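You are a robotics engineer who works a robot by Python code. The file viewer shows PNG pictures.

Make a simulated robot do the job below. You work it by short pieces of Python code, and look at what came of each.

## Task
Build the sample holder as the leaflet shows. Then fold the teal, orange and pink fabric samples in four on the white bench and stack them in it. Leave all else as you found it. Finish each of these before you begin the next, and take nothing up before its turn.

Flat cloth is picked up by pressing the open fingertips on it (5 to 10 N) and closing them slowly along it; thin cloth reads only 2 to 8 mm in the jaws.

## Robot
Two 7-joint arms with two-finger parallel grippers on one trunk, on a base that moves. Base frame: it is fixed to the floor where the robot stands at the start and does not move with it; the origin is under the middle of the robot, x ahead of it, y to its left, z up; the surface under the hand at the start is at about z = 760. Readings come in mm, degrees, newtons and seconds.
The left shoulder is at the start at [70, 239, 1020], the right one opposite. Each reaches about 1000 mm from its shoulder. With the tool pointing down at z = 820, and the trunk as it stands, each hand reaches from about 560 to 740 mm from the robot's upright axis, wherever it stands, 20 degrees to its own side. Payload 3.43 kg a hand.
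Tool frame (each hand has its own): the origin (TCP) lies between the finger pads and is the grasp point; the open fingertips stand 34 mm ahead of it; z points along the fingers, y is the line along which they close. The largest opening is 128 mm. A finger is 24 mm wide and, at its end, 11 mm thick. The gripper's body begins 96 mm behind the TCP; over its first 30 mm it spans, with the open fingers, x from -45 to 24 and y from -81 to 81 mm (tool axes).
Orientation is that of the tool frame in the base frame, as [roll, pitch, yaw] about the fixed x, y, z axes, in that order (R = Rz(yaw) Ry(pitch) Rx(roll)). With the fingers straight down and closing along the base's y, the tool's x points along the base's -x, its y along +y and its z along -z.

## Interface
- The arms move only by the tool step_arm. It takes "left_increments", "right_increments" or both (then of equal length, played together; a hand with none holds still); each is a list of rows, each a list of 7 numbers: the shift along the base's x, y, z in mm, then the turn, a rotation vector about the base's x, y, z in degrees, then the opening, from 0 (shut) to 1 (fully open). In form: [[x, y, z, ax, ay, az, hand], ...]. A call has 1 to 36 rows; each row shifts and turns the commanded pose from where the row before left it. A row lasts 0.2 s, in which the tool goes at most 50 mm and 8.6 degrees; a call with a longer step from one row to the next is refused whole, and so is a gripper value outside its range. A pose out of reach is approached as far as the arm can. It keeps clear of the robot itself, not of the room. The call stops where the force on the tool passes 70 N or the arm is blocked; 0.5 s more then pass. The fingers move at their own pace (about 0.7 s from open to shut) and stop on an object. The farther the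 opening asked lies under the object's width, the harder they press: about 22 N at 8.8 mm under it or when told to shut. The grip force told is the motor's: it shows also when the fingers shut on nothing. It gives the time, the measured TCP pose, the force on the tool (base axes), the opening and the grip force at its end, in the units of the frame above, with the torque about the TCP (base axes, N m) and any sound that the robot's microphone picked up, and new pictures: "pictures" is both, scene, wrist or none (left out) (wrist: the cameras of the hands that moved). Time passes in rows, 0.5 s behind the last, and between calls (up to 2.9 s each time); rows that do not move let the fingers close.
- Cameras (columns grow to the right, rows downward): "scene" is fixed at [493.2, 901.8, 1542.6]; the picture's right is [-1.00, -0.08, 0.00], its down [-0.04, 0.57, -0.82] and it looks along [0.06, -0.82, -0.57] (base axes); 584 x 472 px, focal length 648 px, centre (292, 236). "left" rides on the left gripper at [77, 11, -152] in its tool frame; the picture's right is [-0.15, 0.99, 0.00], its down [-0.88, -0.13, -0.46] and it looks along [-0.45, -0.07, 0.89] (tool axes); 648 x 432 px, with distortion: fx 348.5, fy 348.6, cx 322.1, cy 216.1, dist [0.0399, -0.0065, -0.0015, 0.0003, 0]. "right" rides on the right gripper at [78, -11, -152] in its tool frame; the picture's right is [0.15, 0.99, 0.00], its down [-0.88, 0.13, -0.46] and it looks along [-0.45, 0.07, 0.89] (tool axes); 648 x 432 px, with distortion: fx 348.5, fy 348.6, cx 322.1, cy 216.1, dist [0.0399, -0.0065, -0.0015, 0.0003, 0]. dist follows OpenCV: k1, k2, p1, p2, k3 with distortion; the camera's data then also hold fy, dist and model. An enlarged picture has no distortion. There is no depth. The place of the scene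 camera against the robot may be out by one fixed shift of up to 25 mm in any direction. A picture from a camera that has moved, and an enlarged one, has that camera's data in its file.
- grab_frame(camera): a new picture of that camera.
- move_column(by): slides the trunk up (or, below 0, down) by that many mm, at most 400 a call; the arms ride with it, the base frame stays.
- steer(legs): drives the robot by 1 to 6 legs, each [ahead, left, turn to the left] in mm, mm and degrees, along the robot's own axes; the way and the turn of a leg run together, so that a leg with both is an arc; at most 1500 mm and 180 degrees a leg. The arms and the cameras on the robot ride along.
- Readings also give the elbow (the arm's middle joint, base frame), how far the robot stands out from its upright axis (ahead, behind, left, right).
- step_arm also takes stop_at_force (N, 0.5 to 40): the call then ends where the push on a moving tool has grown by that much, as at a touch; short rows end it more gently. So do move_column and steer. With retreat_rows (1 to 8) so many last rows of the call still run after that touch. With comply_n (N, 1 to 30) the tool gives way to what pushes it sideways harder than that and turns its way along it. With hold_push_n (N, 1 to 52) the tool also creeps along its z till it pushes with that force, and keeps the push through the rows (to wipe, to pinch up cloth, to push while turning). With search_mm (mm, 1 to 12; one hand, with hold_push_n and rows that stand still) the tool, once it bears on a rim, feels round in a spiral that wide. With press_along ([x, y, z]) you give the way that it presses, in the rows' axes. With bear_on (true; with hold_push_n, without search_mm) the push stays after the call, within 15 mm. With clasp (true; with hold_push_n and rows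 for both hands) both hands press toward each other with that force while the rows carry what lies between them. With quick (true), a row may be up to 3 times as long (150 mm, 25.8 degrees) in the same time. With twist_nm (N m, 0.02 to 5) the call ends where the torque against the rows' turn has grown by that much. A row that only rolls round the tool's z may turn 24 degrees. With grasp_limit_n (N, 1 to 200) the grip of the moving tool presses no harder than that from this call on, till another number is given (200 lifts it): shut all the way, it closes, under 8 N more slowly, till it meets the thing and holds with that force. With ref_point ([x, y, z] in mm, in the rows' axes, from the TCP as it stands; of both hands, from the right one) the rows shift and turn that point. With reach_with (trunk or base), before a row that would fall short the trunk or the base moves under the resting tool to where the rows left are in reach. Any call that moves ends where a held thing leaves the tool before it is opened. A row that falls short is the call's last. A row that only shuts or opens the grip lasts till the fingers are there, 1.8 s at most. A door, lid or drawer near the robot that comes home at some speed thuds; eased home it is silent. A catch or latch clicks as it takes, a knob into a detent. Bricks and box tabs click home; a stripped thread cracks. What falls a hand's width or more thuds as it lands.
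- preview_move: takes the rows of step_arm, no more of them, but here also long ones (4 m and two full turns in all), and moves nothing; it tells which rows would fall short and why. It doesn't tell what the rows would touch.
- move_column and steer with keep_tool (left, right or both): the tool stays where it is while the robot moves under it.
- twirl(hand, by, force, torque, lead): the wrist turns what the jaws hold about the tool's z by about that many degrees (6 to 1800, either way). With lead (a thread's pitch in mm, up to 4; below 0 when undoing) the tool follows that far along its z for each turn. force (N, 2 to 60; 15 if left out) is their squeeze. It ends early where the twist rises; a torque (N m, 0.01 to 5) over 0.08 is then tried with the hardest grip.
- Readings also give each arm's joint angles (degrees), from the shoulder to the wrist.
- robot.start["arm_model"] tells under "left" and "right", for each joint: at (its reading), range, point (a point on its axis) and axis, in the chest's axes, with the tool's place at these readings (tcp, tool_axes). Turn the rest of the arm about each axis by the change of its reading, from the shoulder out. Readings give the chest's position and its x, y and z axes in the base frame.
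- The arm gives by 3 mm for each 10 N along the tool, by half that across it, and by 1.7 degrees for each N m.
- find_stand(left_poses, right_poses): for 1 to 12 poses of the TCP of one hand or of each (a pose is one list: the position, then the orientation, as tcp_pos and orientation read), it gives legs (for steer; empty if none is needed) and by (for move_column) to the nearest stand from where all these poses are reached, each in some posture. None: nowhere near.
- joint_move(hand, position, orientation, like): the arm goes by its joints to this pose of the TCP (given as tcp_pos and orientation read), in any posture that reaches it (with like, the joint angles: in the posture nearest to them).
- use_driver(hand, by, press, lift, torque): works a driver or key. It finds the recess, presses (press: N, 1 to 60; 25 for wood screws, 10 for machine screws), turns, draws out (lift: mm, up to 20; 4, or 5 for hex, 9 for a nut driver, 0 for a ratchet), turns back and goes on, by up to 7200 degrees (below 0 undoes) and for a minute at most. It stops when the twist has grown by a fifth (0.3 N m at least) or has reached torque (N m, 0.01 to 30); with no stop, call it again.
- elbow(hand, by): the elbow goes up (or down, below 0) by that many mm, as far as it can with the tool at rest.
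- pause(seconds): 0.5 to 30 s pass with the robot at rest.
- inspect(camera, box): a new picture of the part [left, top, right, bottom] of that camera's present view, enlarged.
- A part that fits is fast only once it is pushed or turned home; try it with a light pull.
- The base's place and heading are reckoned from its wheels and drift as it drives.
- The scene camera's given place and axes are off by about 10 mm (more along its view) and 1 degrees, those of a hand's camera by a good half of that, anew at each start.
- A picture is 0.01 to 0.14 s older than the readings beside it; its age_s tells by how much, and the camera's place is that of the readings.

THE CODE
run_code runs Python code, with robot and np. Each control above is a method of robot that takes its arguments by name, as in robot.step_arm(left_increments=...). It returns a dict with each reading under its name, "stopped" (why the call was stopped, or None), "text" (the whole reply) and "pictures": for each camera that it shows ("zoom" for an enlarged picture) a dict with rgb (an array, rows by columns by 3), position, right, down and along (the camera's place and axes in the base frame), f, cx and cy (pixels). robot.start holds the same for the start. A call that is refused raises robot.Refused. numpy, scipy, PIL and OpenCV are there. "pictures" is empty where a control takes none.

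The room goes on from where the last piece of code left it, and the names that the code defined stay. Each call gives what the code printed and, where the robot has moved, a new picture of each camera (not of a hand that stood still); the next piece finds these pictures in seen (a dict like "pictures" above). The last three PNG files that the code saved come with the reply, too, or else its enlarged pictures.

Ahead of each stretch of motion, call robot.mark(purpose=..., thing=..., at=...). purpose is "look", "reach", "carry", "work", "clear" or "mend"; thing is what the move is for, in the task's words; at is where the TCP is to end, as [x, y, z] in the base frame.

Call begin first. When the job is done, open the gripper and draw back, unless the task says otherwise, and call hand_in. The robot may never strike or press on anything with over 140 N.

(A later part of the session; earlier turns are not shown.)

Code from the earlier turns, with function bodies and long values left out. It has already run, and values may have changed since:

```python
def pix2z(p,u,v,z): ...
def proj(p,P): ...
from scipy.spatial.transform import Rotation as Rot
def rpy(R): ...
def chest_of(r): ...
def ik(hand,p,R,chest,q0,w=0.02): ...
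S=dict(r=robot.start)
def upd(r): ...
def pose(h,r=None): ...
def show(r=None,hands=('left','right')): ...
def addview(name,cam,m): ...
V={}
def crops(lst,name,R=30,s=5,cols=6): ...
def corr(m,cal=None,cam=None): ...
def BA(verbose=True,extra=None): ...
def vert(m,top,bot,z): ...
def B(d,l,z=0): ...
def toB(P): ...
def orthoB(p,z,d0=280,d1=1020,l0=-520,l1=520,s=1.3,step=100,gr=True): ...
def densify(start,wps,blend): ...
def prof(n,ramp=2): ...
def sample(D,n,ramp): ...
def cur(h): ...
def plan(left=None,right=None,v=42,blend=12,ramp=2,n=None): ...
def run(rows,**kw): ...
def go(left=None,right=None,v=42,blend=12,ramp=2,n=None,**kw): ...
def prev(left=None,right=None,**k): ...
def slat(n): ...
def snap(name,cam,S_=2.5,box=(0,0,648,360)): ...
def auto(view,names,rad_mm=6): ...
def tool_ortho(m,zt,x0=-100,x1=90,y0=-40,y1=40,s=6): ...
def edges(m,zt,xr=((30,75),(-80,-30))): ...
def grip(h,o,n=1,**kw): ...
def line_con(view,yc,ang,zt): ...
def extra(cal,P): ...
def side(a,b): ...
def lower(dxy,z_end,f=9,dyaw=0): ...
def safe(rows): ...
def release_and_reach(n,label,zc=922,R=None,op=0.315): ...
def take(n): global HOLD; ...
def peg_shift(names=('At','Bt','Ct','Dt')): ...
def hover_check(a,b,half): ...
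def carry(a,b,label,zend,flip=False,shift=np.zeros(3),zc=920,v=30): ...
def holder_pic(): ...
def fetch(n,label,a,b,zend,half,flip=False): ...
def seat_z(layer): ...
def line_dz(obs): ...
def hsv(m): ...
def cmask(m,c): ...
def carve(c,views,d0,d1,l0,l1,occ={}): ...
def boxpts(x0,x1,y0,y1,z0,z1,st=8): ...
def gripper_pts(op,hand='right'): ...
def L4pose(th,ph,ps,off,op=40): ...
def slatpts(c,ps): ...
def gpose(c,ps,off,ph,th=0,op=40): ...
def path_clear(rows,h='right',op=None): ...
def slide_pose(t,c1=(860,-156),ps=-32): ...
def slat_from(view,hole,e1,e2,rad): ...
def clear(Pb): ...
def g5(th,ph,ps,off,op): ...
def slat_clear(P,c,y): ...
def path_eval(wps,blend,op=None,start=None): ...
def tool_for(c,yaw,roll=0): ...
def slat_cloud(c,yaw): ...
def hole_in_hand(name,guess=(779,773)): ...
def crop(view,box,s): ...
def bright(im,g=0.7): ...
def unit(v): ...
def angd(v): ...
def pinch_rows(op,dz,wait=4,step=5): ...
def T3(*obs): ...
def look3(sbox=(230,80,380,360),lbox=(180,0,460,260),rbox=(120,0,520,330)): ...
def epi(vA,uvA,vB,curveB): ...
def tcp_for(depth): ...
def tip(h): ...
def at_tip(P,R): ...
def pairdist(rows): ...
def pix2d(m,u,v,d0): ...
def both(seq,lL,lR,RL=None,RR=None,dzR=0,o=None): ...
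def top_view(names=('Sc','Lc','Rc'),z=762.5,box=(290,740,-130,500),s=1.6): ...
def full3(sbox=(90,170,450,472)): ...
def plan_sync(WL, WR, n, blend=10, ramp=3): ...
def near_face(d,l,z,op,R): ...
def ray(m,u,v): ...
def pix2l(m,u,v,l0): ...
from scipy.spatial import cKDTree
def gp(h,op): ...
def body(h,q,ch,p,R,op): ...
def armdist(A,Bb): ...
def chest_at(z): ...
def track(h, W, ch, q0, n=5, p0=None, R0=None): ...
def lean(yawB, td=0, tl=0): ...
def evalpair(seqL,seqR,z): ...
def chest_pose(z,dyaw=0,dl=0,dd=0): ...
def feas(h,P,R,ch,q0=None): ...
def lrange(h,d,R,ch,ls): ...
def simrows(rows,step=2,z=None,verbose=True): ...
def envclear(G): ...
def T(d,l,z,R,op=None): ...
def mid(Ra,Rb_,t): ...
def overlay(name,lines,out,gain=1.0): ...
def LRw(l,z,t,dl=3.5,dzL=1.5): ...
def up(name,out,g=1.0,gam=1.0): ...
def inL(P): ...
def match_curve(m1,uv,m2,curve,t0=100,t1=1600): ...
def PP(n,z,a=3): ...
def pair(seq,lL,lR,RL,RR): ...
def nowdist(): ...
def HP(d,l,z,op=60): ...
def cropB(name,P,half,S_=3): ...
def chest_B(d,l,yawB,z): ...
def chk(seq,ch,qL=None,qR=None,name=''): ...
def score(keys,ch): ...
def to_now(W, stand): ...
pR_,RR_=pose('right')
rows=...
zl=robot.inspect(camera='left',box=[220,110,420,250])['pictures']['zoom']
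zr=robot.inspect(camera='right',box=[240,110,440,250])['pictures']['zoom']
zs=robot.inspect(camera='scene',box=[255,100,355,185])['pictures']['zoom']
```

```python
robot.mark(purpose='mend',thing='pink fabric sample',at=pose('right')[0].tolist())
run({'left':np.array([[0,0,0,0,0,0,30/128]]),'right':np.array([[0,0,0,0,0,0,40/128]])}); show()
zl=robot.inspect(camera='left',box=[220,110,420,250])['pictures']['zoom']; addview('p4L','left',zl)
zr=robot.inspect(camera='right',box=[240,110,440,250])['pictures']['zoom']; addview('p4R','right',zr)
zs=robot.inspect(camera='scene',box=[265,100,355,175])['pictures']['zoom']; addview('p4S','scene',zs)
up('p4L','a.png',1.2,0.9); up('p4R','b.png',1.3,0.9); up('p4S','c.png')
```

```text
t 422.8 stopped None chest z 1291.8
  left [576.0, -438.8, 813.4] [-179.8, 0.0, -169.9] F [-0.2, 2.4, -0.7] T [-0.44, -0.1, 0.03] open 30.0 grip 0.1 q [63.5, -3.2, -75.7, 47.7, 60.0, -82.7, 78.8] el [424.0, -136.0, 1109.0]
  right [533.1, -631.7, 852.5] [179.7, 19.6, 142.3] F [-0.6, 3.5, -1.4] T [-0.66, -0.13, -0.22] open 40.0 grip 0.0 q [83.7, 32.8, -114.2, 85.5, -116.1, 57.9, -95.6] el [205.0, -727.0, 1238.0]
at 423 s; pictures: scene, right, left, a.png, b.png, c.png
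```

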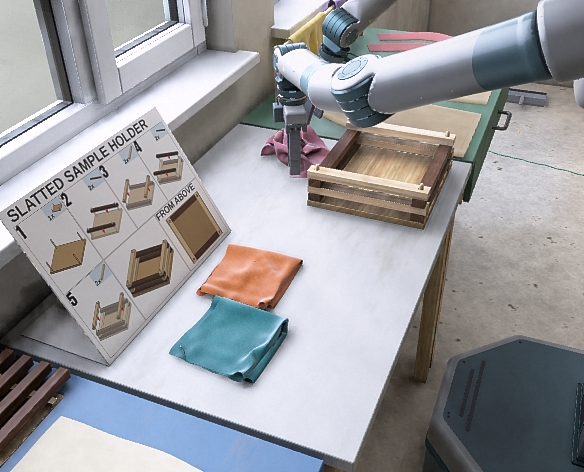

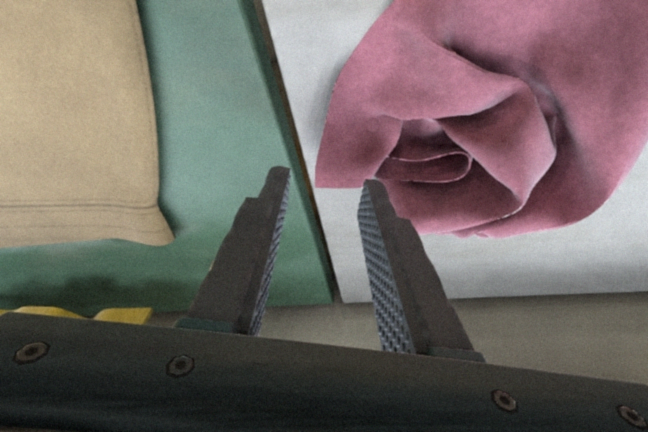

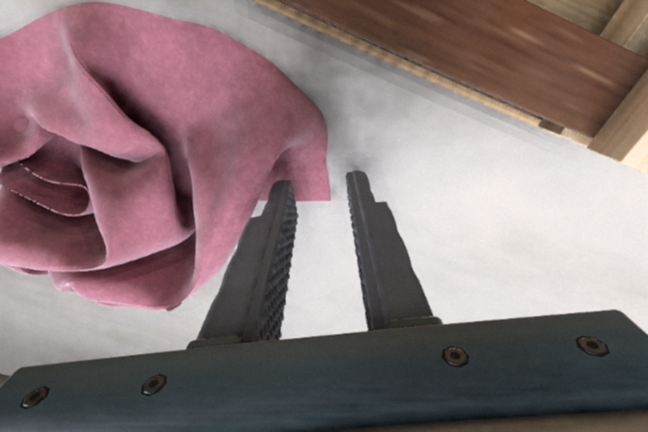

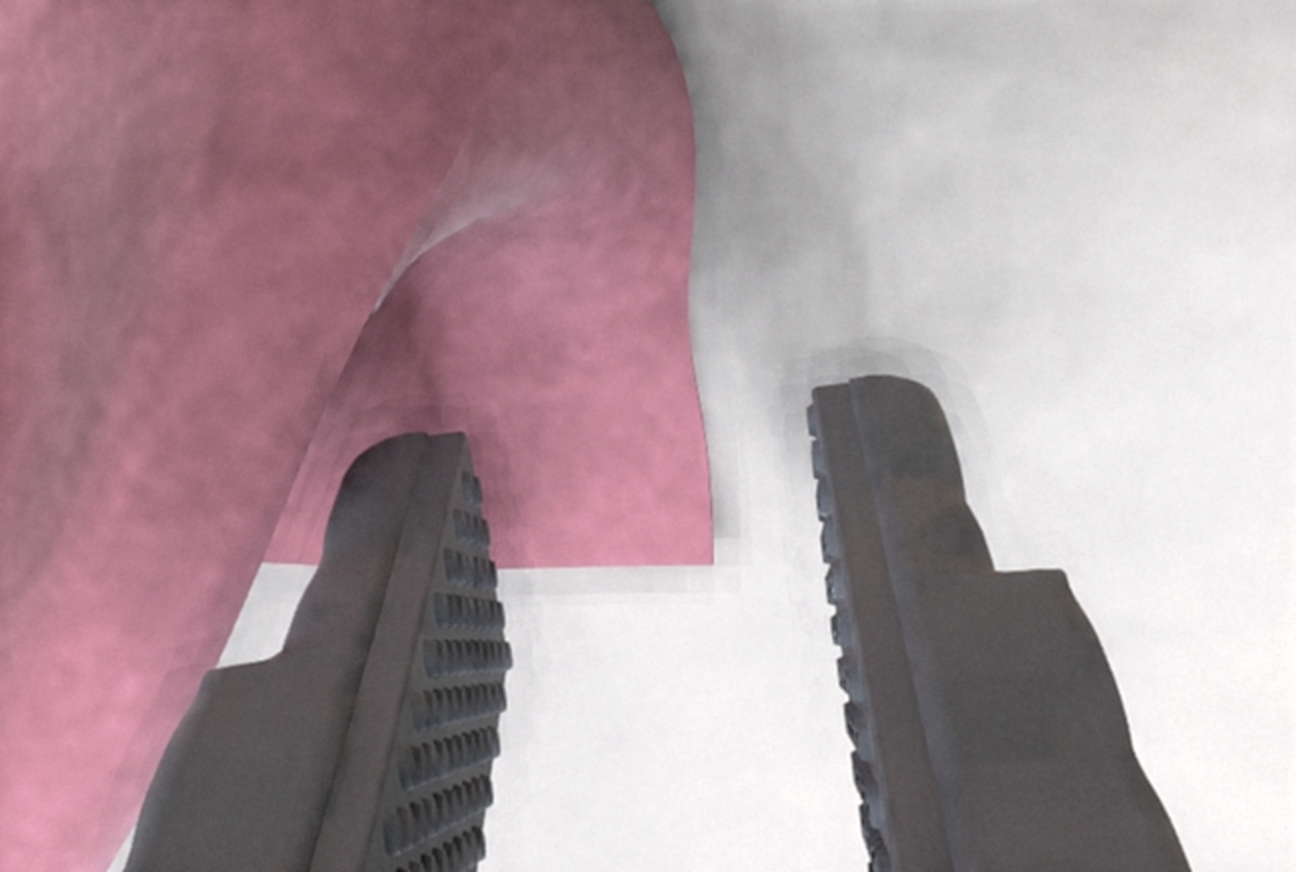

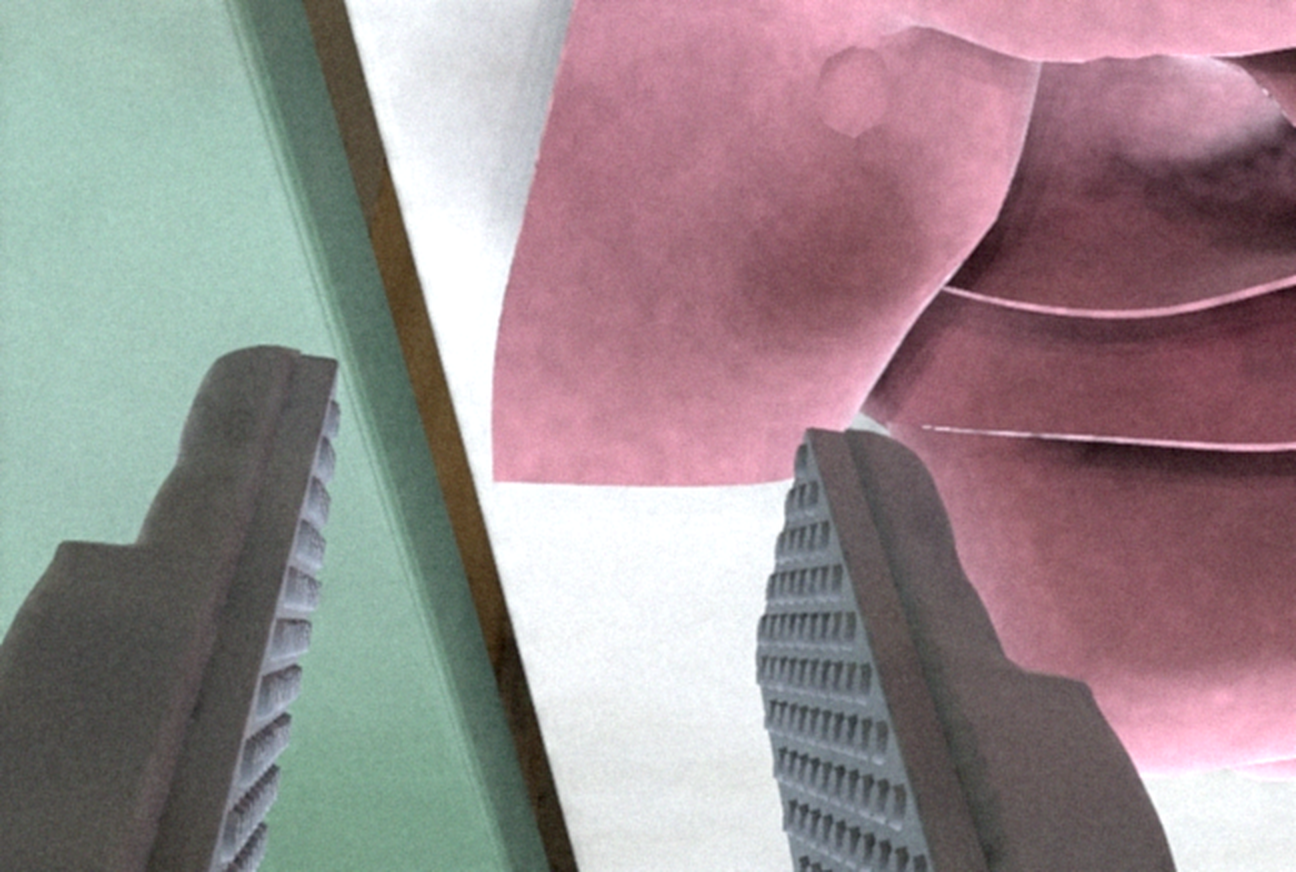

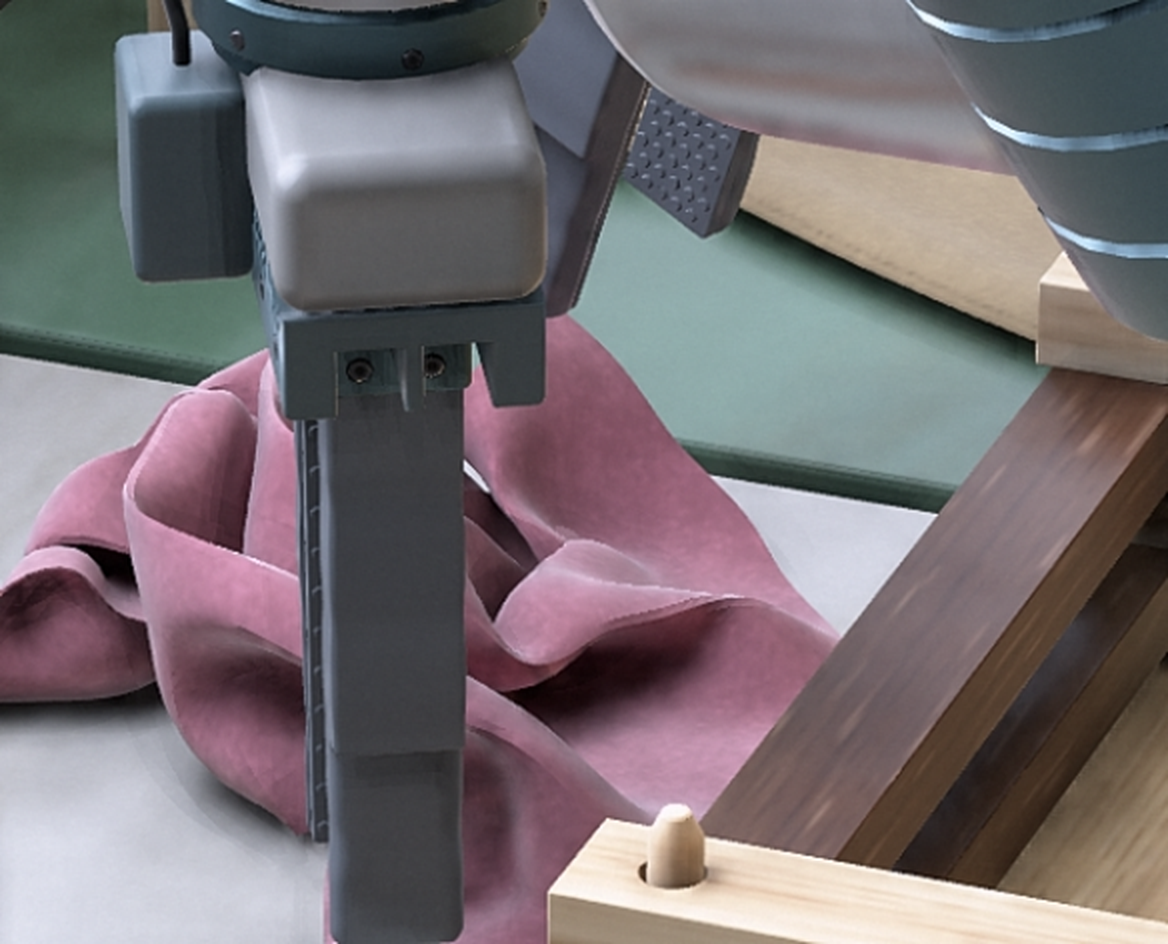

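```python
A2=toB(T3(('p4R',495/2,481/2),('p3S',612/2,270/2)))
mr=corr(V['p4R']); ms=corr(V['p3S'])
cS=np.array([[612,270],[645,293],[680,333],[722,390],[765,433],[790,463],[812,505],[862,562]])/2.
NE=[]
for uv in ((493,400),(500,320),(520,230),(545,120),(572,5)):
    Q,e=match_curve(mr,np.array(uv)/2,ms,cS,100,400); NE.append(Q); print('near',Q,e,round(np.linalg.norm(Q-A2),1))
oS=np.array([[555,328],[535,340],[526,355],[527,385],[555,428],[575,460],[600,490]])/2.
for uv in ((600,484),(700,485),(790,480),(830,455),(860,410),(945,285),(1000,210)):
    Q,e=match_curve(mr,np.array(uv)/2,ms,oS,150,330); print('other',uv,Q,e,round(np.linalg.norm(Q-A2),1))
for e1 in (unit(NE[0]-A2),unit(NE[1]-A2),unit(NE[2]-A2)):
    for uv in ((700,485),(790,480)):
        o,d=ray(mr,uv[0]/2,uv[1]/2); o=toB(o); d=toB(d); t=((A2-o)@e1)/(d@e1); Q=o+t*d; print('perp',np.round(e1,2),np.round(Q,1),round(np.linalg.norm(Q-A2),1))
# the old state, from the three hand-camera views
m1=corr(V['p1L']); m2=corr(V['pkL']); m3=corr(V['p1R']); m4=corr(V['pkS'])
print('old bend'); T3(('p1L',275/2,587/2),('pkL',300/2,603/2)); T3(('p1L',275/2,587/2),('pkS',608/2,205/2))
ml=corr(V['p4L'])
for uv in ((714,565),(708,470),(690,320),(600,567),(500,568),(262,563)): print('C1',uv,np.round(toB(pix2z(ml,uv[0]/2,uv[1]/2,761)),1))
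```

```text
[ 740.1 -430.5  798.5] err [0.5 0.5]
near [ 732.9 -429.5  795.2] 0.2 8.0
near [ 726.2 -427.8  790.9] 0.2 16.1
near [ 719.  -424.7  786.4] 0.1 25.0
near [ 710.7 -421.   780.3] 0.2 35.9
near [ 701.8 -417.   775. ] 0.2 47.0
other (600, 484) [ 757.8 -422.9  781.2] 3.0 25.9
other (700, 485) [ 753.2 -410.9  788.3] 4.7 25.7
other (790, 480) [ 749.2 -401.   793.3] 4.7 31.3
other (830, 455) [ 745.  -396.5  794.8] 0.1 34.6
other (860, 410) [ 746.3 -393.1  786.6] 0.3 39.8
other (945, 285) [ 736.  -383.3  780.4] 0.0 50.8
other (1000, 210) [ 729.3 -377.3  777.8] 0.3 58.1
perp [-0.9  0.1 -0.4] [ 742.2 -409.6  800.6] 21.1
perp [-0.9  0.1 -0.4] [ 744.3 -400.7  798.9] 30.1
perp [-0.9  0.2 -0.5] [ 744.4 -409.9  798.2] 21.1
perp [-0.9  0.2 -0.5] [ 748.1 -400.9  794.6] 30.9
perp [-0.8  0.2 -0.5] [ 748.6 -410.4  793.4] 22.4
perp [-0.8  0.2 -0.5] [ 754.6 -401.3  787.3] 34.5
old bend
[ 747.8 -394.   793. ] err [0.6 0.6]
[ 747.3 -393.   794.9] err [0.3 0.3]
C1 (714, 565) [ 699.7 -211.   761. ]
C1 (708, 470) [ 690.2 -215.6  761. ]
C1 (690, 320) [ 676.3 -223.2  761. ]
C1 (600, 567) [ 704.3 -221.9  761. ]
C1 (500, 568) [ 708.3 -231.4  761. ]
C1 (262, 563) [ 716.9 -254.4  761. ]
at 423 s; pictures: none, as the robot has not moved
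```

```python
e1=unit(np.array([723,-426.5,789.])-A2); e2=np.array([747,-397,794.])-A2; e2=unit(e2-e1*(e2@e1)); nn=np.cross(e2,e1); print(e1,e2,nn)
a=np.radians(38); zt=np.cos(a)*e2-np.sin(a)*nn; xt=e1; 
RR2=np.stack([B(*xt),np.cross(B(*zt),B(*xt)),B(*zt)],1)
G2=A2+19*e2+8*e1; P2=G2-36*e2
print(G2,P2,np.round(zt,2))
WR=[T(724,-446,822,mid(pose('right')[1],RR2,0.6),40),T(*(P2+nn*3),RR2,40),T(*G2,RR2,40)]
C1=np.array([699.7,-211,761]); yw=206; u=np.array([np.cos(np.radians(yw)),np.sin(np.radians(yw)),0]); n=np.array([-u[1],u[0],0])
gL=C1+11.5*u+22*n; RL1=lean(yw); print(gL)
WL=[T(gL[0]-3,gL[1]+5,770,RL1,30),T(gL[0],gL[1],767,RL1,30),T(gL[0],gL[1],764,RL1,30)]
rows=plan_sync(WL,WR,14,blend=5,ramp=2)
for h in rows: print(h,np.linalg.norm(rows[h][:,:3],axis=1).max(),np.linalg.norm(rows[h][:,3:6],axis=1).max())
q=simrows(rows,1)
ch=chest_of(S['r']); sp,rr_,G,J=body('right',q['right'],ch,at_tip(B(*G2),RR2),RR2,40); Gb=toB(G)
print('lowest',Gb[Gb[:,2].argmin()],'body lowest',Gb[Gb[:,1]<-480][:,2].min(),'max d',Gb[:,0].max(),'joints',np.round(toB(J)))
print(safe(rows))
```

```text
[-0.9  0.2 -0.5] [ 0.3  1.  -0.1] [-0.4  0.2  0.9]
[ 738.5 -410.7  793. ] [ 728.6 -445.2  796.2] [ 0.5  0.6 -0.6]
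[ 699.  -235.8  761. ]
left 3.2623974266553954 0.7912905752611512
right 9.023120514035552 6.435352074337026
rows 14 armdist [np.float64(58.0), 0, array([97., 89., 89., 58.])] ik err {'left': np.float64(0.0), 'right': np.float64(12.9)} env {'left': 49, 'right': 60} q end {'left': [64, -9, -76, 34, 61, -79, 69], 'right': [39, 42, -53, 75, -90, 36, -172]}
lowest [ 733.6 -431.6  767.6] body lowest 808.7205258857928 max d 754.1896361269174 joints [[  64. -334. 1292.]
 [  65. -411. 1292.]
 [ 125. -497. 1219.]
 [ 292. -679. 1046.]
 [ 397. -661. 1008.]
 [ 602. -569.  965.]
 [ 629. -536.  930.]]
True
at 423 s; pictures: scene
```

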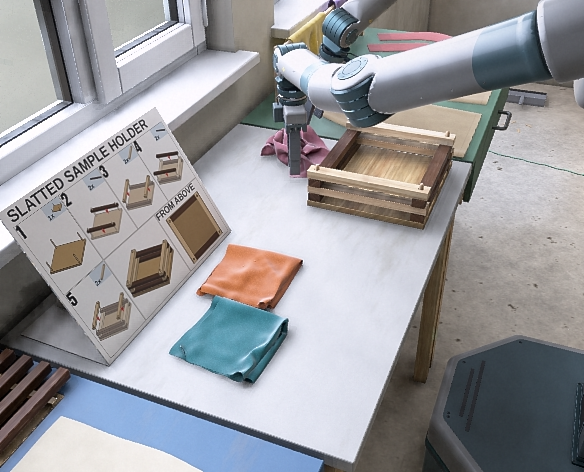

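```python
for ad in (35,40,45):
  for b in (0,12,24):
    a=np.radians(ad); bb=np.radians(b)
    f2=np.cos(bb)*e2+np.sin(bb)*e1; f1=np.cos(bb)*e1-np.sin(bb)*e2
    zt=np.cos(a)*f2-np.sin(a)*nn; xt=f1
    R_=np.stack([B(*xt),np.cross(B(*zt),B(*xt)),B(*zt)],1)
    q_=np.array(S['r']['right_joint angles'],float)
    for t in np.linspace(0.1,1,10): q_,e=ik('right',at_tip(B(*G2),mid(pose('right')[1],R_,t)),mid(pose('right')[1],R_,t),ch,q_)
    sp,rr_,G,J=body('right',q_,ch,at_tip(B(*G2),R_),R_,40); Gb=toB(G)
    print(ad,b,np.round(zt,2),round(e,1),np.round(q_),'low',round(Gb[:,2].min()),round(Gb[Gb[:,1]<-480][:,2].min()),'maxd',round(Gb[:,0].max()),np.round(toB(J[5])))
```

```text
35 0 [ 0.5  0.7 -0.6] 18.2 [  38.   42.  -51.   75.  -90.   37. -172.] low 767 805 maxd 755 [ 599. -570.  963.]
35 12 [ 0.3  0.7 -0.7] 32.8 [  47.   42.  -61.   74.  -90.   42. -172.] low 769 808 maxd 759 [ 626. -559.  992.]
35 24 [ 0.2  0.7 -0.7] 48.8 [  55.   42.  -72.   72.  -90.   47. -172.] low 771 815 maxd 772 [ 649. -540. 1017.]
40 0 [ 0.5  0.6 -0.6] 4.5 [  40.   43.  -55.   75.  -90.   36. -172.] low 768 815 maxd 754 [ 603. -568.  967.]
40 12 [ 0.3  0.6 -0.7] 19.4 [  49.   43.  -65.   74.  -90.   42. -172.] low 771 819 maxd 758 [ 630. -555.  995.]
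40 24 [ 0.2  0.6 -0.8] 35.8 [  58.   42.  -76.   72.  -90.   46. -172.] low 773 827 maxd 767 [ 651. -535. 1020.]
45 0 [ 0.5  0.5 -0.7] 0.0 [  62.   47.  -95.   78.  -77.   17. -165.] low 770 822 maxd 752 [ 603. -554.  977.]
45 12 [ 0.4  0.6 -0.8] 6.0 [  52.   43.  -69.   73.  -90.   41. -172.] low 773 825 maxd 757 [ 633. -551.  999.]
45 24 [ 0.2  0.5 -0.8] 22.7 [  60.   42.  -80.   72.  -90.   45. -172.] low 775 832 maxd 762 [ 653. -529. 1022.]
at 423 s; pictures: none, as the robot has not moved
```

```python
a=np.radians(40); zt=np.cos(a)*e2-np.sin(a)*nn
R0_=np.stack([B(*e1),np.cross(B(*zt),B(*e1)),B(*zt)],1)
for roll in (-12,12):
    R_=R0_@Rot.from_euler('z',roll,degrees=True).as_matrix()
    q_=np.array(S['r']['right_joint angles'],float)
    for t in np.linspace(0.1,1,10): q_,e=ik('right',at_tip(B(*G2),mid(pose('right')[1],R_,t)),mid(pose('right')[1],R_,t),ch,q_)
    sp,rr_,G,J=body('right',q_,ch,at_tip(B(*G2),R_),R_,40); Gb=toB(G)
    print(roll,round(e,1),np.round(q_),'low',round(Gb[:,2].min()),round(Gb[Gb[:,1]<-480][:,2].min()))
    if e<0.5: RR2=R_
# flap points in the tool frame at the grasp
p_=at_tip(B(*G2),RR2)
for nm,P in [('apex',A2),('n16',NE[1]),('n25',NE[2]),('n36',NE[3]),('n47',NE[4]),('o34',np.array([747,-397,794.])),('o40',np.array([746.3,-393,786.6]))]: print(nm,np.round(RR2.T@(B(*P)-p_),1))
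WR=[T(724,-446,822,mid(pose('right')[1],RR2,0.6),42),T(*(P2+nn*3),RR2,42),T(*G2,RR2,42)]
rows=plan_sync(WL,WR,14,blend=5,ramp=2)
for h in rows: print(h,np.linalg.norm(rows[h][:,:3],axis=1).max(),np.linalg.norm(rows[h][:,3:6],axis=1).max())
q=simrows(rows,1)
# clearance of the fingers from the flap along the way
fl=np.array([A2+s*e1+t*e2 for s in np.arange(0,45,3) for t in np.arange(0,34,3)]); tr=cKDTree(fl)
p_,R_,o_=cur('right')
for a_ in rows['right']:
    p_=p_+a_[:3]; R_=Rot.from_rotvec(np.radians(a_[3:6])).as_matrix()@R_
    Gb=toB(gp('right',40)@R_.T+p_); print(round(tr.query(Gb)[0].min()),end=' ')
```

```text
-12 14.8 [  51.   47.  -76.   79.  -90.   24. -172.] low 770 814
12 0.0 [  54.   46.  -80.   74.  -66.   24. -170.] low 767 815
apex [-10.4 -10.3  19.4]
n16 [  5.3 -14.   19. ]
n25 [ 14.2 -15.1  20.2]
n36 [ 24.8 -16.9  22.2]
n47 [ 35.8 -18.   23.6]
o34 [-2.8 10.7 45.8]
o40 [ 1.7  8.4 52.5]
left 3.2756604118980843 0.7945075063872663
right 8.947554878175758 6.135500412593026
rows 14 armdist [np.float64(57.0), 0, array([97., 89., 89., 57.])] ik err {'left': np.float64(0.0), 'right': np.float64(0.0)} env {'left': 49, 'right': 70} q end {'left': [64, -9, -76, 34, 61, -79, 69], 'right': [51, 46, -77, 74, -70, 26, -169]}
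29 29 31 32 34 32 28 23 18 16 15 10 7 5
at 423 s; pictures: none, as the robot has not moved
```

```python
if safe(rows):
    robot.mark(purpose='mend',thing='pink fabric sample',at=T(*G2,RR2)[0].tolist())
    run(rows); show(); print(toB(tip('left')),toB(tip('right')))
    zl=robot.inspect(camera='left',box=[220,110,420,250])['pictures']['zoom']; addview('p5L','left',zl)
    zr=robot.inspect(camera='right',box=[230,110,430,250])['pictures']['zoom']; addview('p5R','right',zr)
    up('p5L','a.png',1.2,0.9); up('p5R','b.png',1.3,0.9)
```

```text
t 426.7 stopped None chest z 1291.1
  left [580.3, -455.5, 798.1] [179.8, 0.2, -173.5] F [0.3, 1.7, -0.5] T [-0.31, 0.0, 0.04] open 30.0 grip 0.1 q [63.9, -8.4, -76.0, 37.1, 60.0, -79.5, 70.8] el [407.0, -170.0, 1114.0]
  right [536.8, -647.1, 814.3] [131.9, 19.8, 138.1] F [1.5, 4.7, -1.5] T [-0.43, 0.01, -0.55] open 41.7 grip 0.0 q [53.1, 46.6, -79.5, 74.9, -68.8, 23.8, -168.4] el [69.0, -766.0, 1106.0]
[ 699.1 -235.5  764.1] [ 738.8 -410.3  792.9]
at 427 s; pictures: scene, right, left, a.png, b.png
```

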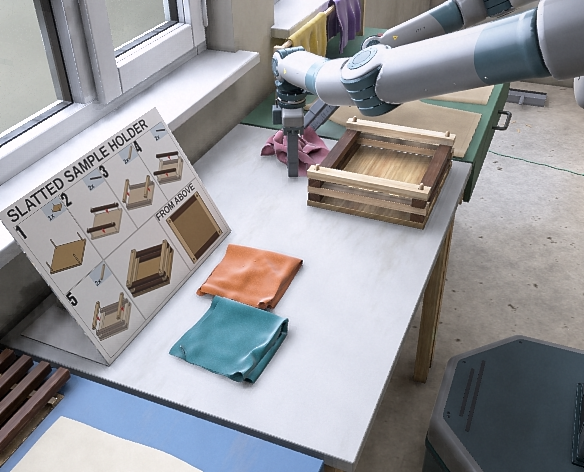

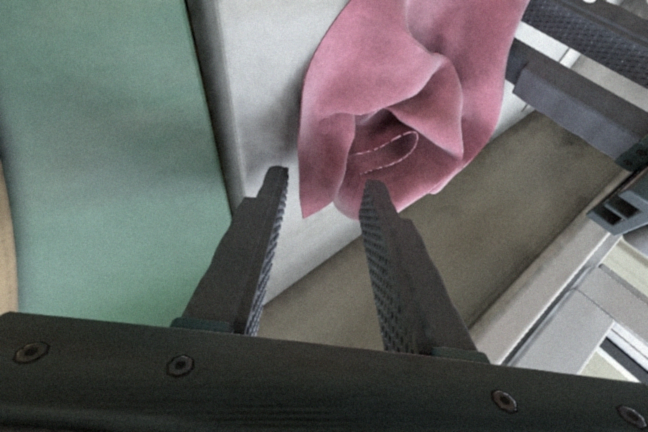

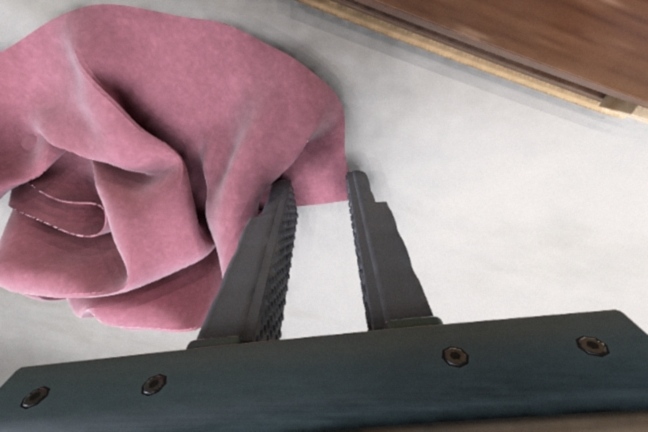

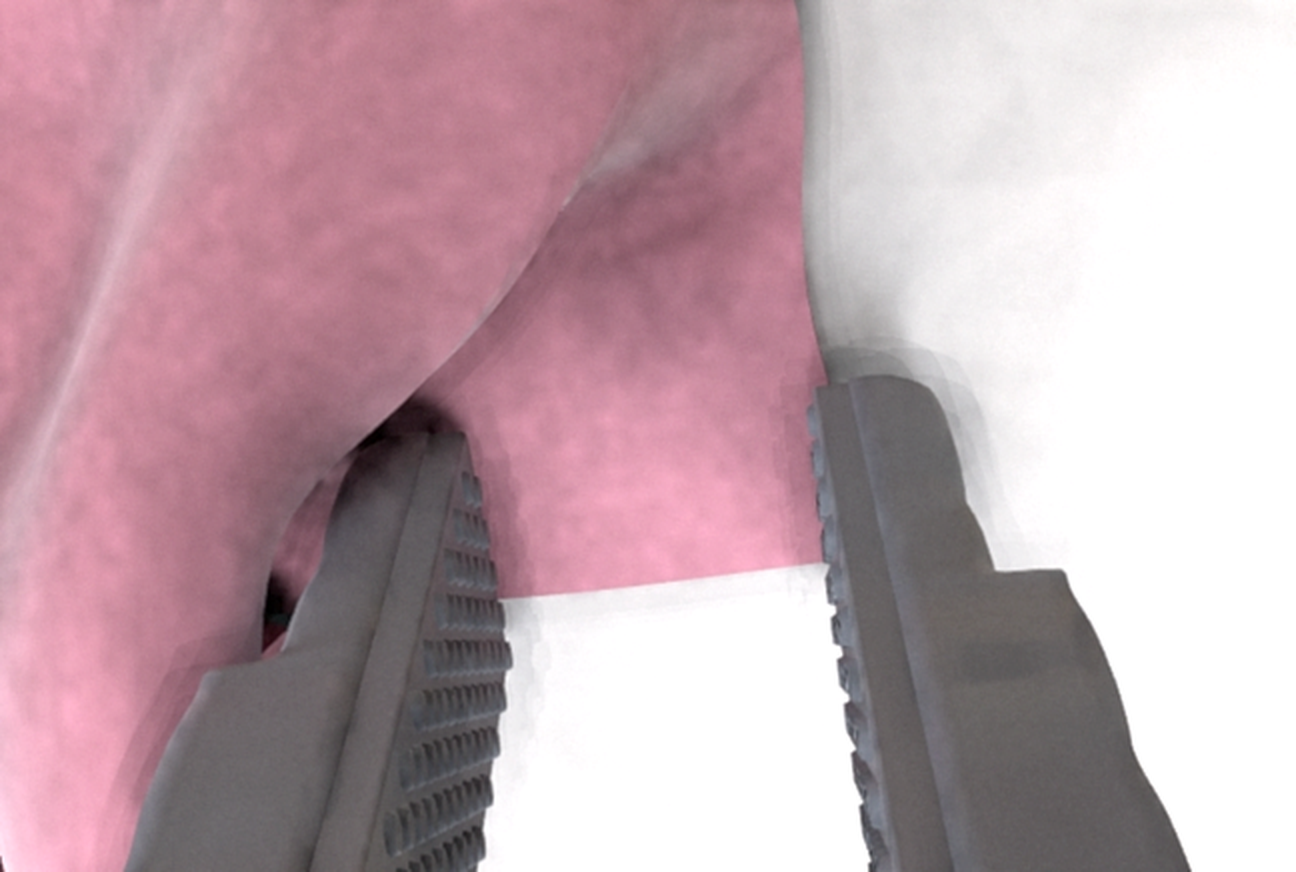

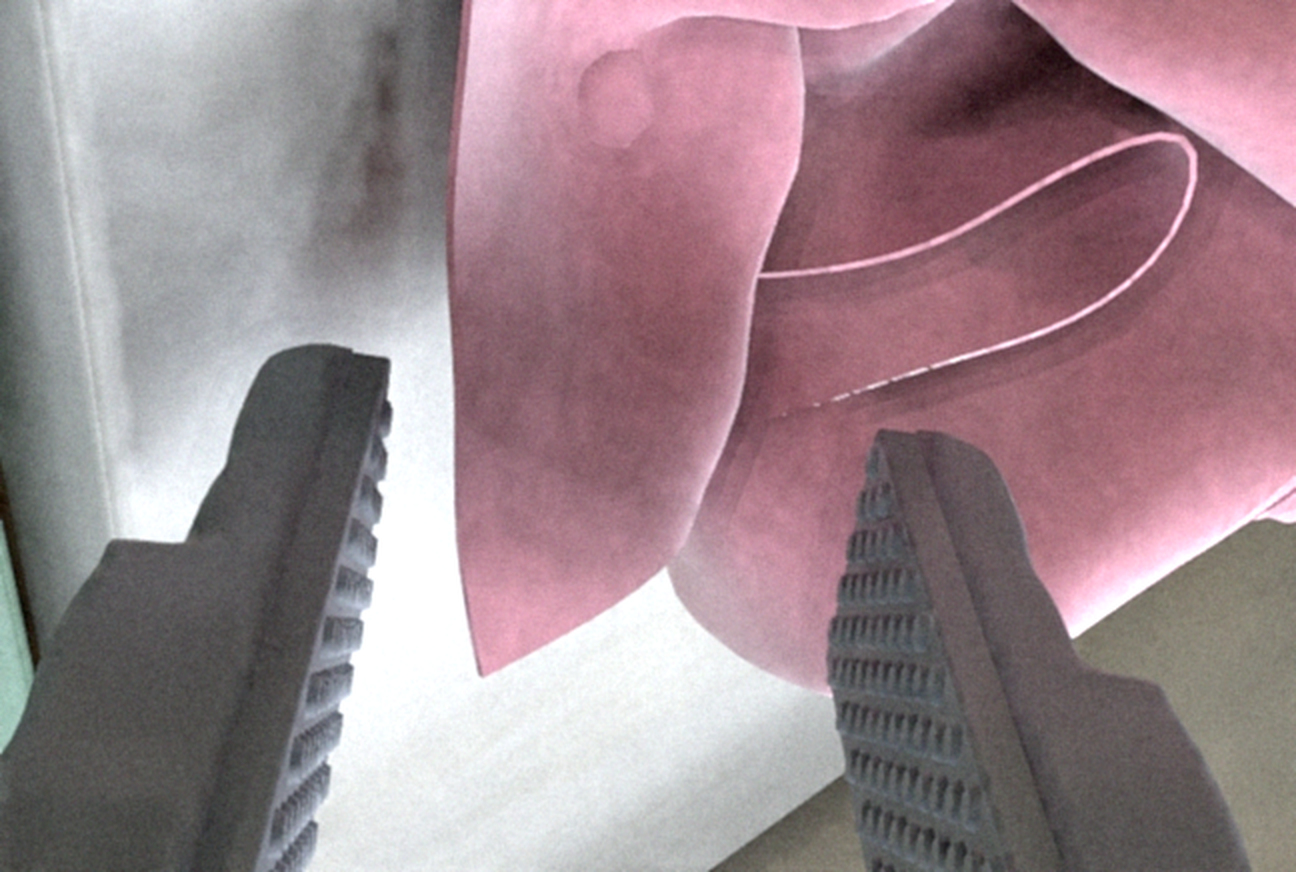

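```python
X=T3(('p4R',495/2,481/2),('p5R',481/2,676/2)); p_,R_=pose('right'); print('apex tool',np.round(R_.T@(X-p_),1))
ml=corr(V['p5L']); p_,R_=pose('left')
for uv in ((826,375),(808,290),(803,150),(825,564),(650,585),(500,598)):
    Q=pix2z(ml,uv[0]/2,uv[1]/2,761); print(uv,np.round(toB(Q),1),np.round(R_.T@(Q-p_),1))
for c in ([12,15,34],[12,-15,34],[-12,15,34]): print(c,np.round(proj(ml,p_+R_@np.array(c))*2))
```

```text
[ 740.  -430.6  799.9] err [0.4 0.4]
apex tool [-10.6  -9.6  18. ]
(826, 375) [ 682.3 -224.6  761. ] [10.3 17.2 37.1]
(808, 290) [ 675.2 -228.9  761. ] [18.6 16.4 37.1]
(803, 150) [ 663.5 -233.6  761. ] [31.2 17.3 37.1]
(825, 564) [ 700.2 -218.1  761. ] [-8.6 15.2 37.2]
(650, 585) [ 707.5 -233.3  761. ] [-8.5 -1.7 37.1]
(500, 598) [ 713.3 -246.6  761. ] [ -7.9 -16.2  37.1]
[12, 15, 34] [802. 373.]
[12, -15, 34] [473. 415.]
[-12, 15, 34] [829. 611.]
at 427 s; pictures: none, as the robot has not moved
```

```python
p_,R_=pose('left'); sh=R_@np.array([3,-4,0.])
robot.mark(purpose='mend',thing='pink fabric sample',at=pose('right')[0].tolist())
rows={'left':np.array([list(sh/2)+[0,0,0,27/128]]*2+[[0,0,0,0,0,0,27/128]]*3,float),'right':np.array([[0,0,0,0,0,0,o/128] for o in (31,20,11,4,0)],float)}
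run(rows); show()
zl=robot.inspect(camera='left',box=[220,110,420,250])['pictures']['zoom']; addview('p5L','left',zl); up('p5L','a.png',1.2,0.9)
```

```text
t 428.9 stopped None chest z 1291.1
  left [577.4, -459.6, 798.0] [179.7, 0.2, -173.5] F [0.5, 2.2, -0.4] T [-0.42, 0.04, 0.04] open 26.9 grip 0.1 q [63.9, -9.1, -75.9, 36.3, 59.8, -79.5, 70.8] el [405.0, -174.0, 1115.0]
  right [536.9, -647.0, 814.1] [132.1, 19.8, 138.2] F [1.7, 4.9, -1.4] T [-0.47, 0.04, -0.56] open 1.8 grip 22.4 q [53.3, 46.6, -79.8, 74.9, -69.1, 23.8, -168.1] el [70.0, -766.0, 1106.0]
at 429 s; pictures: scene, right, left, a.png
```

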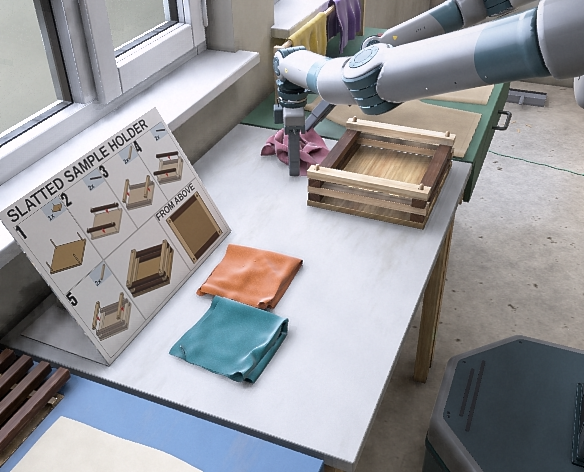

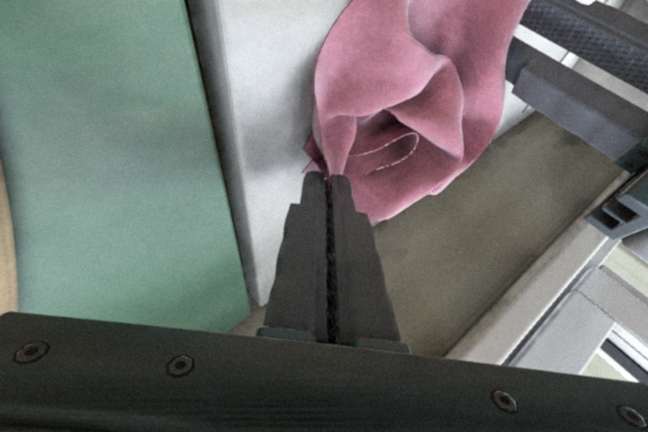

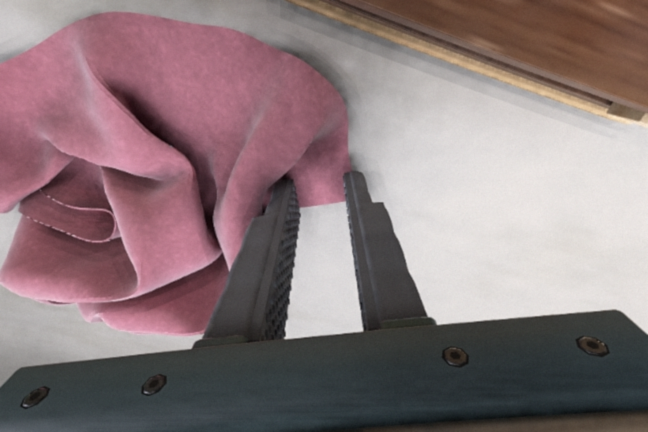

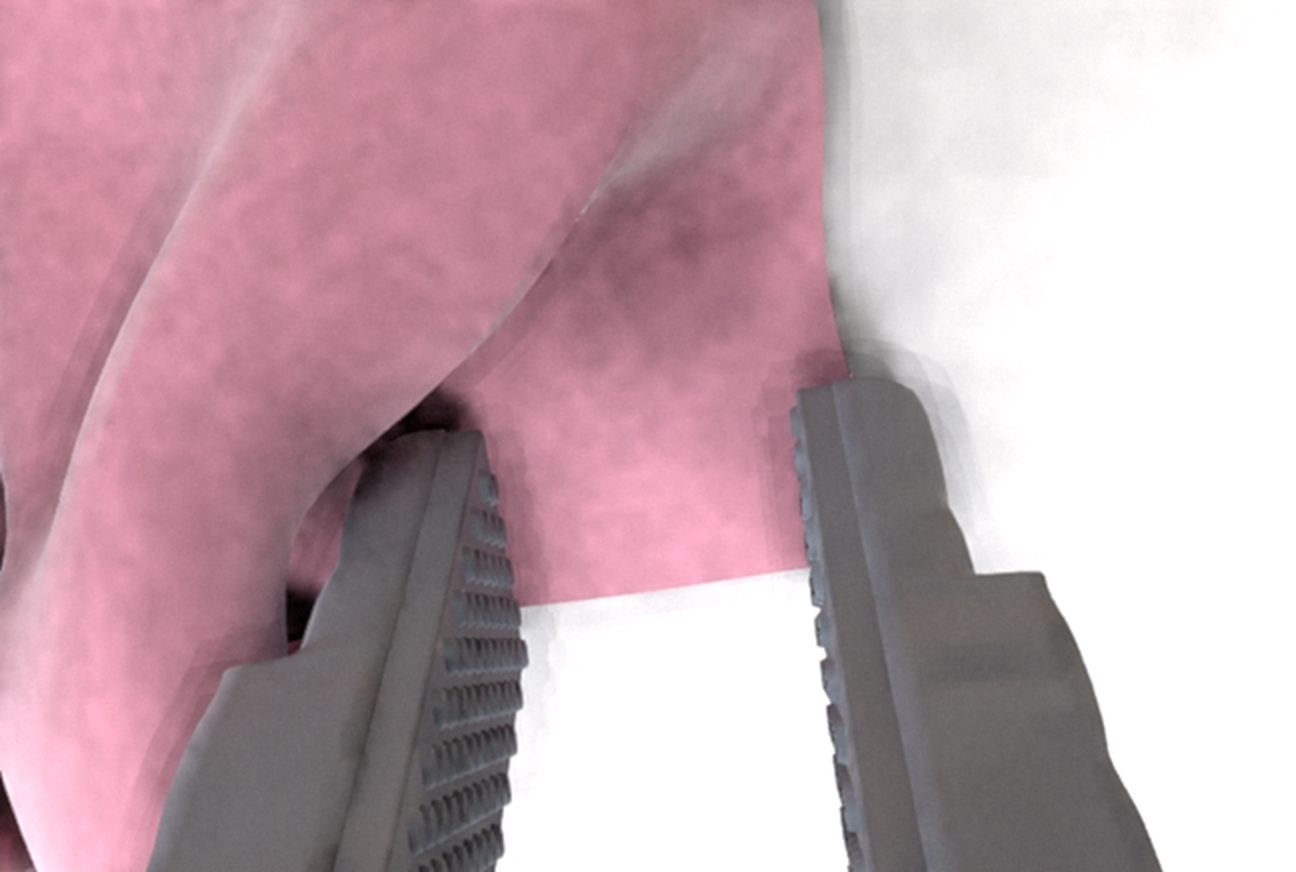

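```python
robot.mark(purpose='mend',thing='pink fabric sample',at=(pose('left')[0]-[0,0,3]).tolist())
r=run({'left':pinch_rows(27,3,wait=4,step=4.5)},hold_push_n=7); show(); print(toB(tip('left')))
zl=robot.inspect(camera='left',box=[250,120,400,220])['pictures']['zoom']; addview('zl','left',zl); up('zl','a.png',1.2,0.9)
```

```text
t 432.7 stopped None chest z 1291.1
  left [577.8, -460.9, 794.8] [-179.9, 0.1, -173.8] F [-1.0, 2.4, 7.2] T [-0.41, -0.11, 0.01] open 1.6 grip 21.7 q [63.7, -9.7, -75.5, 34.8, 59.7, -78.7, 69.5] el [402.0, -178.1, 1114.0]
  right [536.7, -646.8, 814.5] [132.1, 19.9, 138.2] F [2.4, 5.4, -2.2] T [-0.46, 0.04, -0.58] open 1.8 grip 21.9 q [53.2, 46.5, -79.7, 74.8, -69.0, 23.8, -168.1] el [70.0, -766.0, 1106.0]
[ 698.6 -241.6  760.8]
at 433 s; pictures: scene, left, a.png
```

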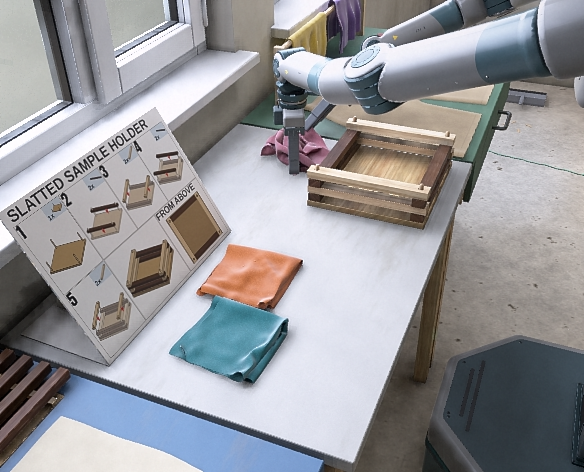

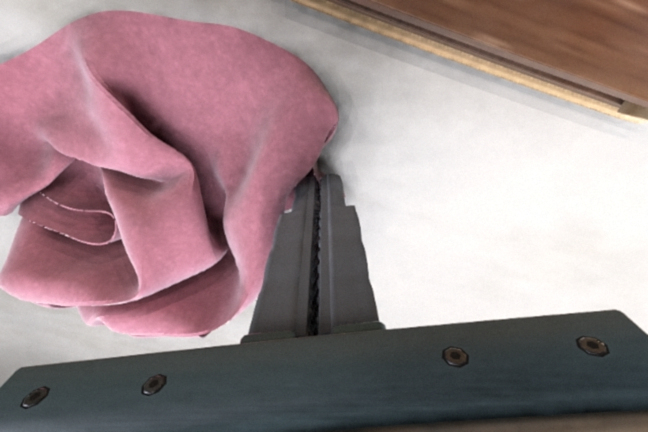

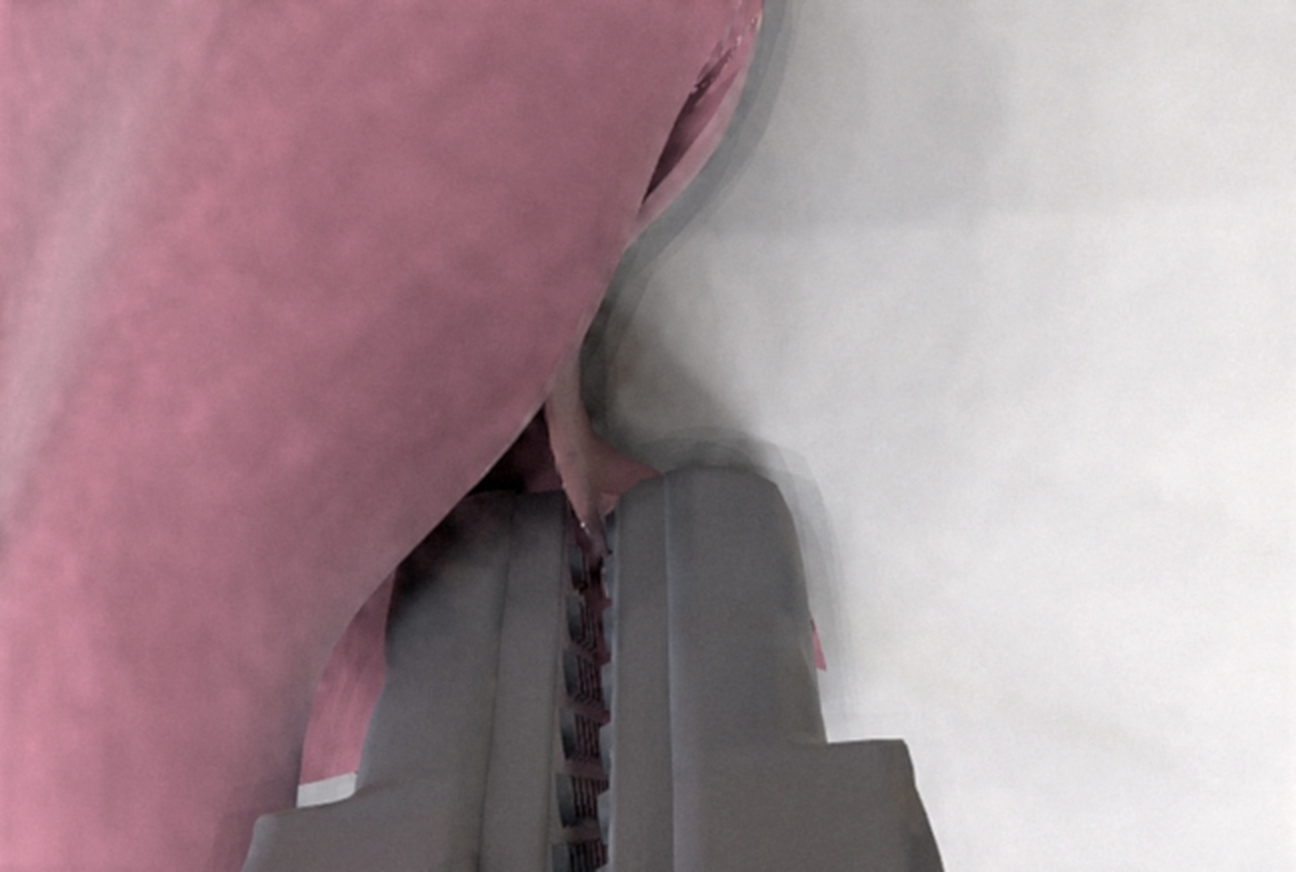

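```python
ST2=(0,0,12)
wl=to_now(T(490,228,1215,lean(266)),ST2); wr=to_now(T(490,-56,1215,lean(90)),ST2)
print(toB(wl[0]),toB(wr[0]))
robot.mark(purpose='carry',thing='pink fabric sample',at=(pose('left')[0]+[0,0,128]).tolist())
r=upd(robot.move_column(by=128)); show(); print(toB(tip('left')),toB(tip('right')))
Rr0=pose('right')[1]
WL=[T(695,-205,990,lean(228)),T(680,-165,1100,lean(248)),T(650,-130,1195,lean(254)),wl]
WR=[T(720,-425,1000,mid(Rr0,lean(95),0.42)),T(690,-435,1100,mid(Rr0,lean(90),0.8)),T(635,-410,1195,lean(84)),wr]
rows=plan_sync(WL,WR,26,blend=18,ramp=3)
for h in rows: print(h,np.linalg.norm(rows[h][:,:3],axis=1).max(),np.linalg.norm(rows[h][:,3:6],axis=1).max())
q=simrows(rows,1); print(pairdist(rows))
```

```text
[ 517.   -50.7 1249. ] [ 458.5 -328.6 1249. ]
t 434.9 stopped None chest z 1419.6
  left [578.2, -460.0, 918.5] [180.0, 0.1, -173.7] F [-0.1, 1.6, -0.3] T [-0.31, -0.07, 0.02] open 1.6 grip 22.0 q [63.3, -9.6, -75.5, 34.8, 59.5, -78.5, 69.7] el [401.0, -177.0, 1240.0]
  right [537.0, -647.5, 941.6] [132.1, 19.8, 138.2] F [1.4, 5.4, -2.0] T [-0.47, -0.04, -0.66] open 1.8 grip 21.9 q [52.9, 46.6, -79.3, 74.9, -69.3, 23.9, -168.1] el [69.0, -766.0, 1233.0]
[ 698.6 -240.6  884.5] [ 739.1 -410.7  920.2]
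left 23.28829235994908 4.640608388220474
right 23.28832854913829 7.533089263102802
rows 26 armdist [np.float64(77.0), 15, array([185., 138., 140.,  77.])] ik err {'left': np.float64(0.0), 'right': np.float64(0.0)} env {'left': 86, 'right': 125} q end {'left': [76, 29, -61, 115, 88, -115, 157], 'right': [95, 40, -85, 127, -82, 94, 10]}
[181. 185. 191. 200. 210. 219. 229. 238. 248. 257. 266. 271. 274. 276. 278. 280. 280. 281. 281. 281. 282. 282. 283. 283. 284. 284.]
at 435 s; pictures: scene, right, left
```

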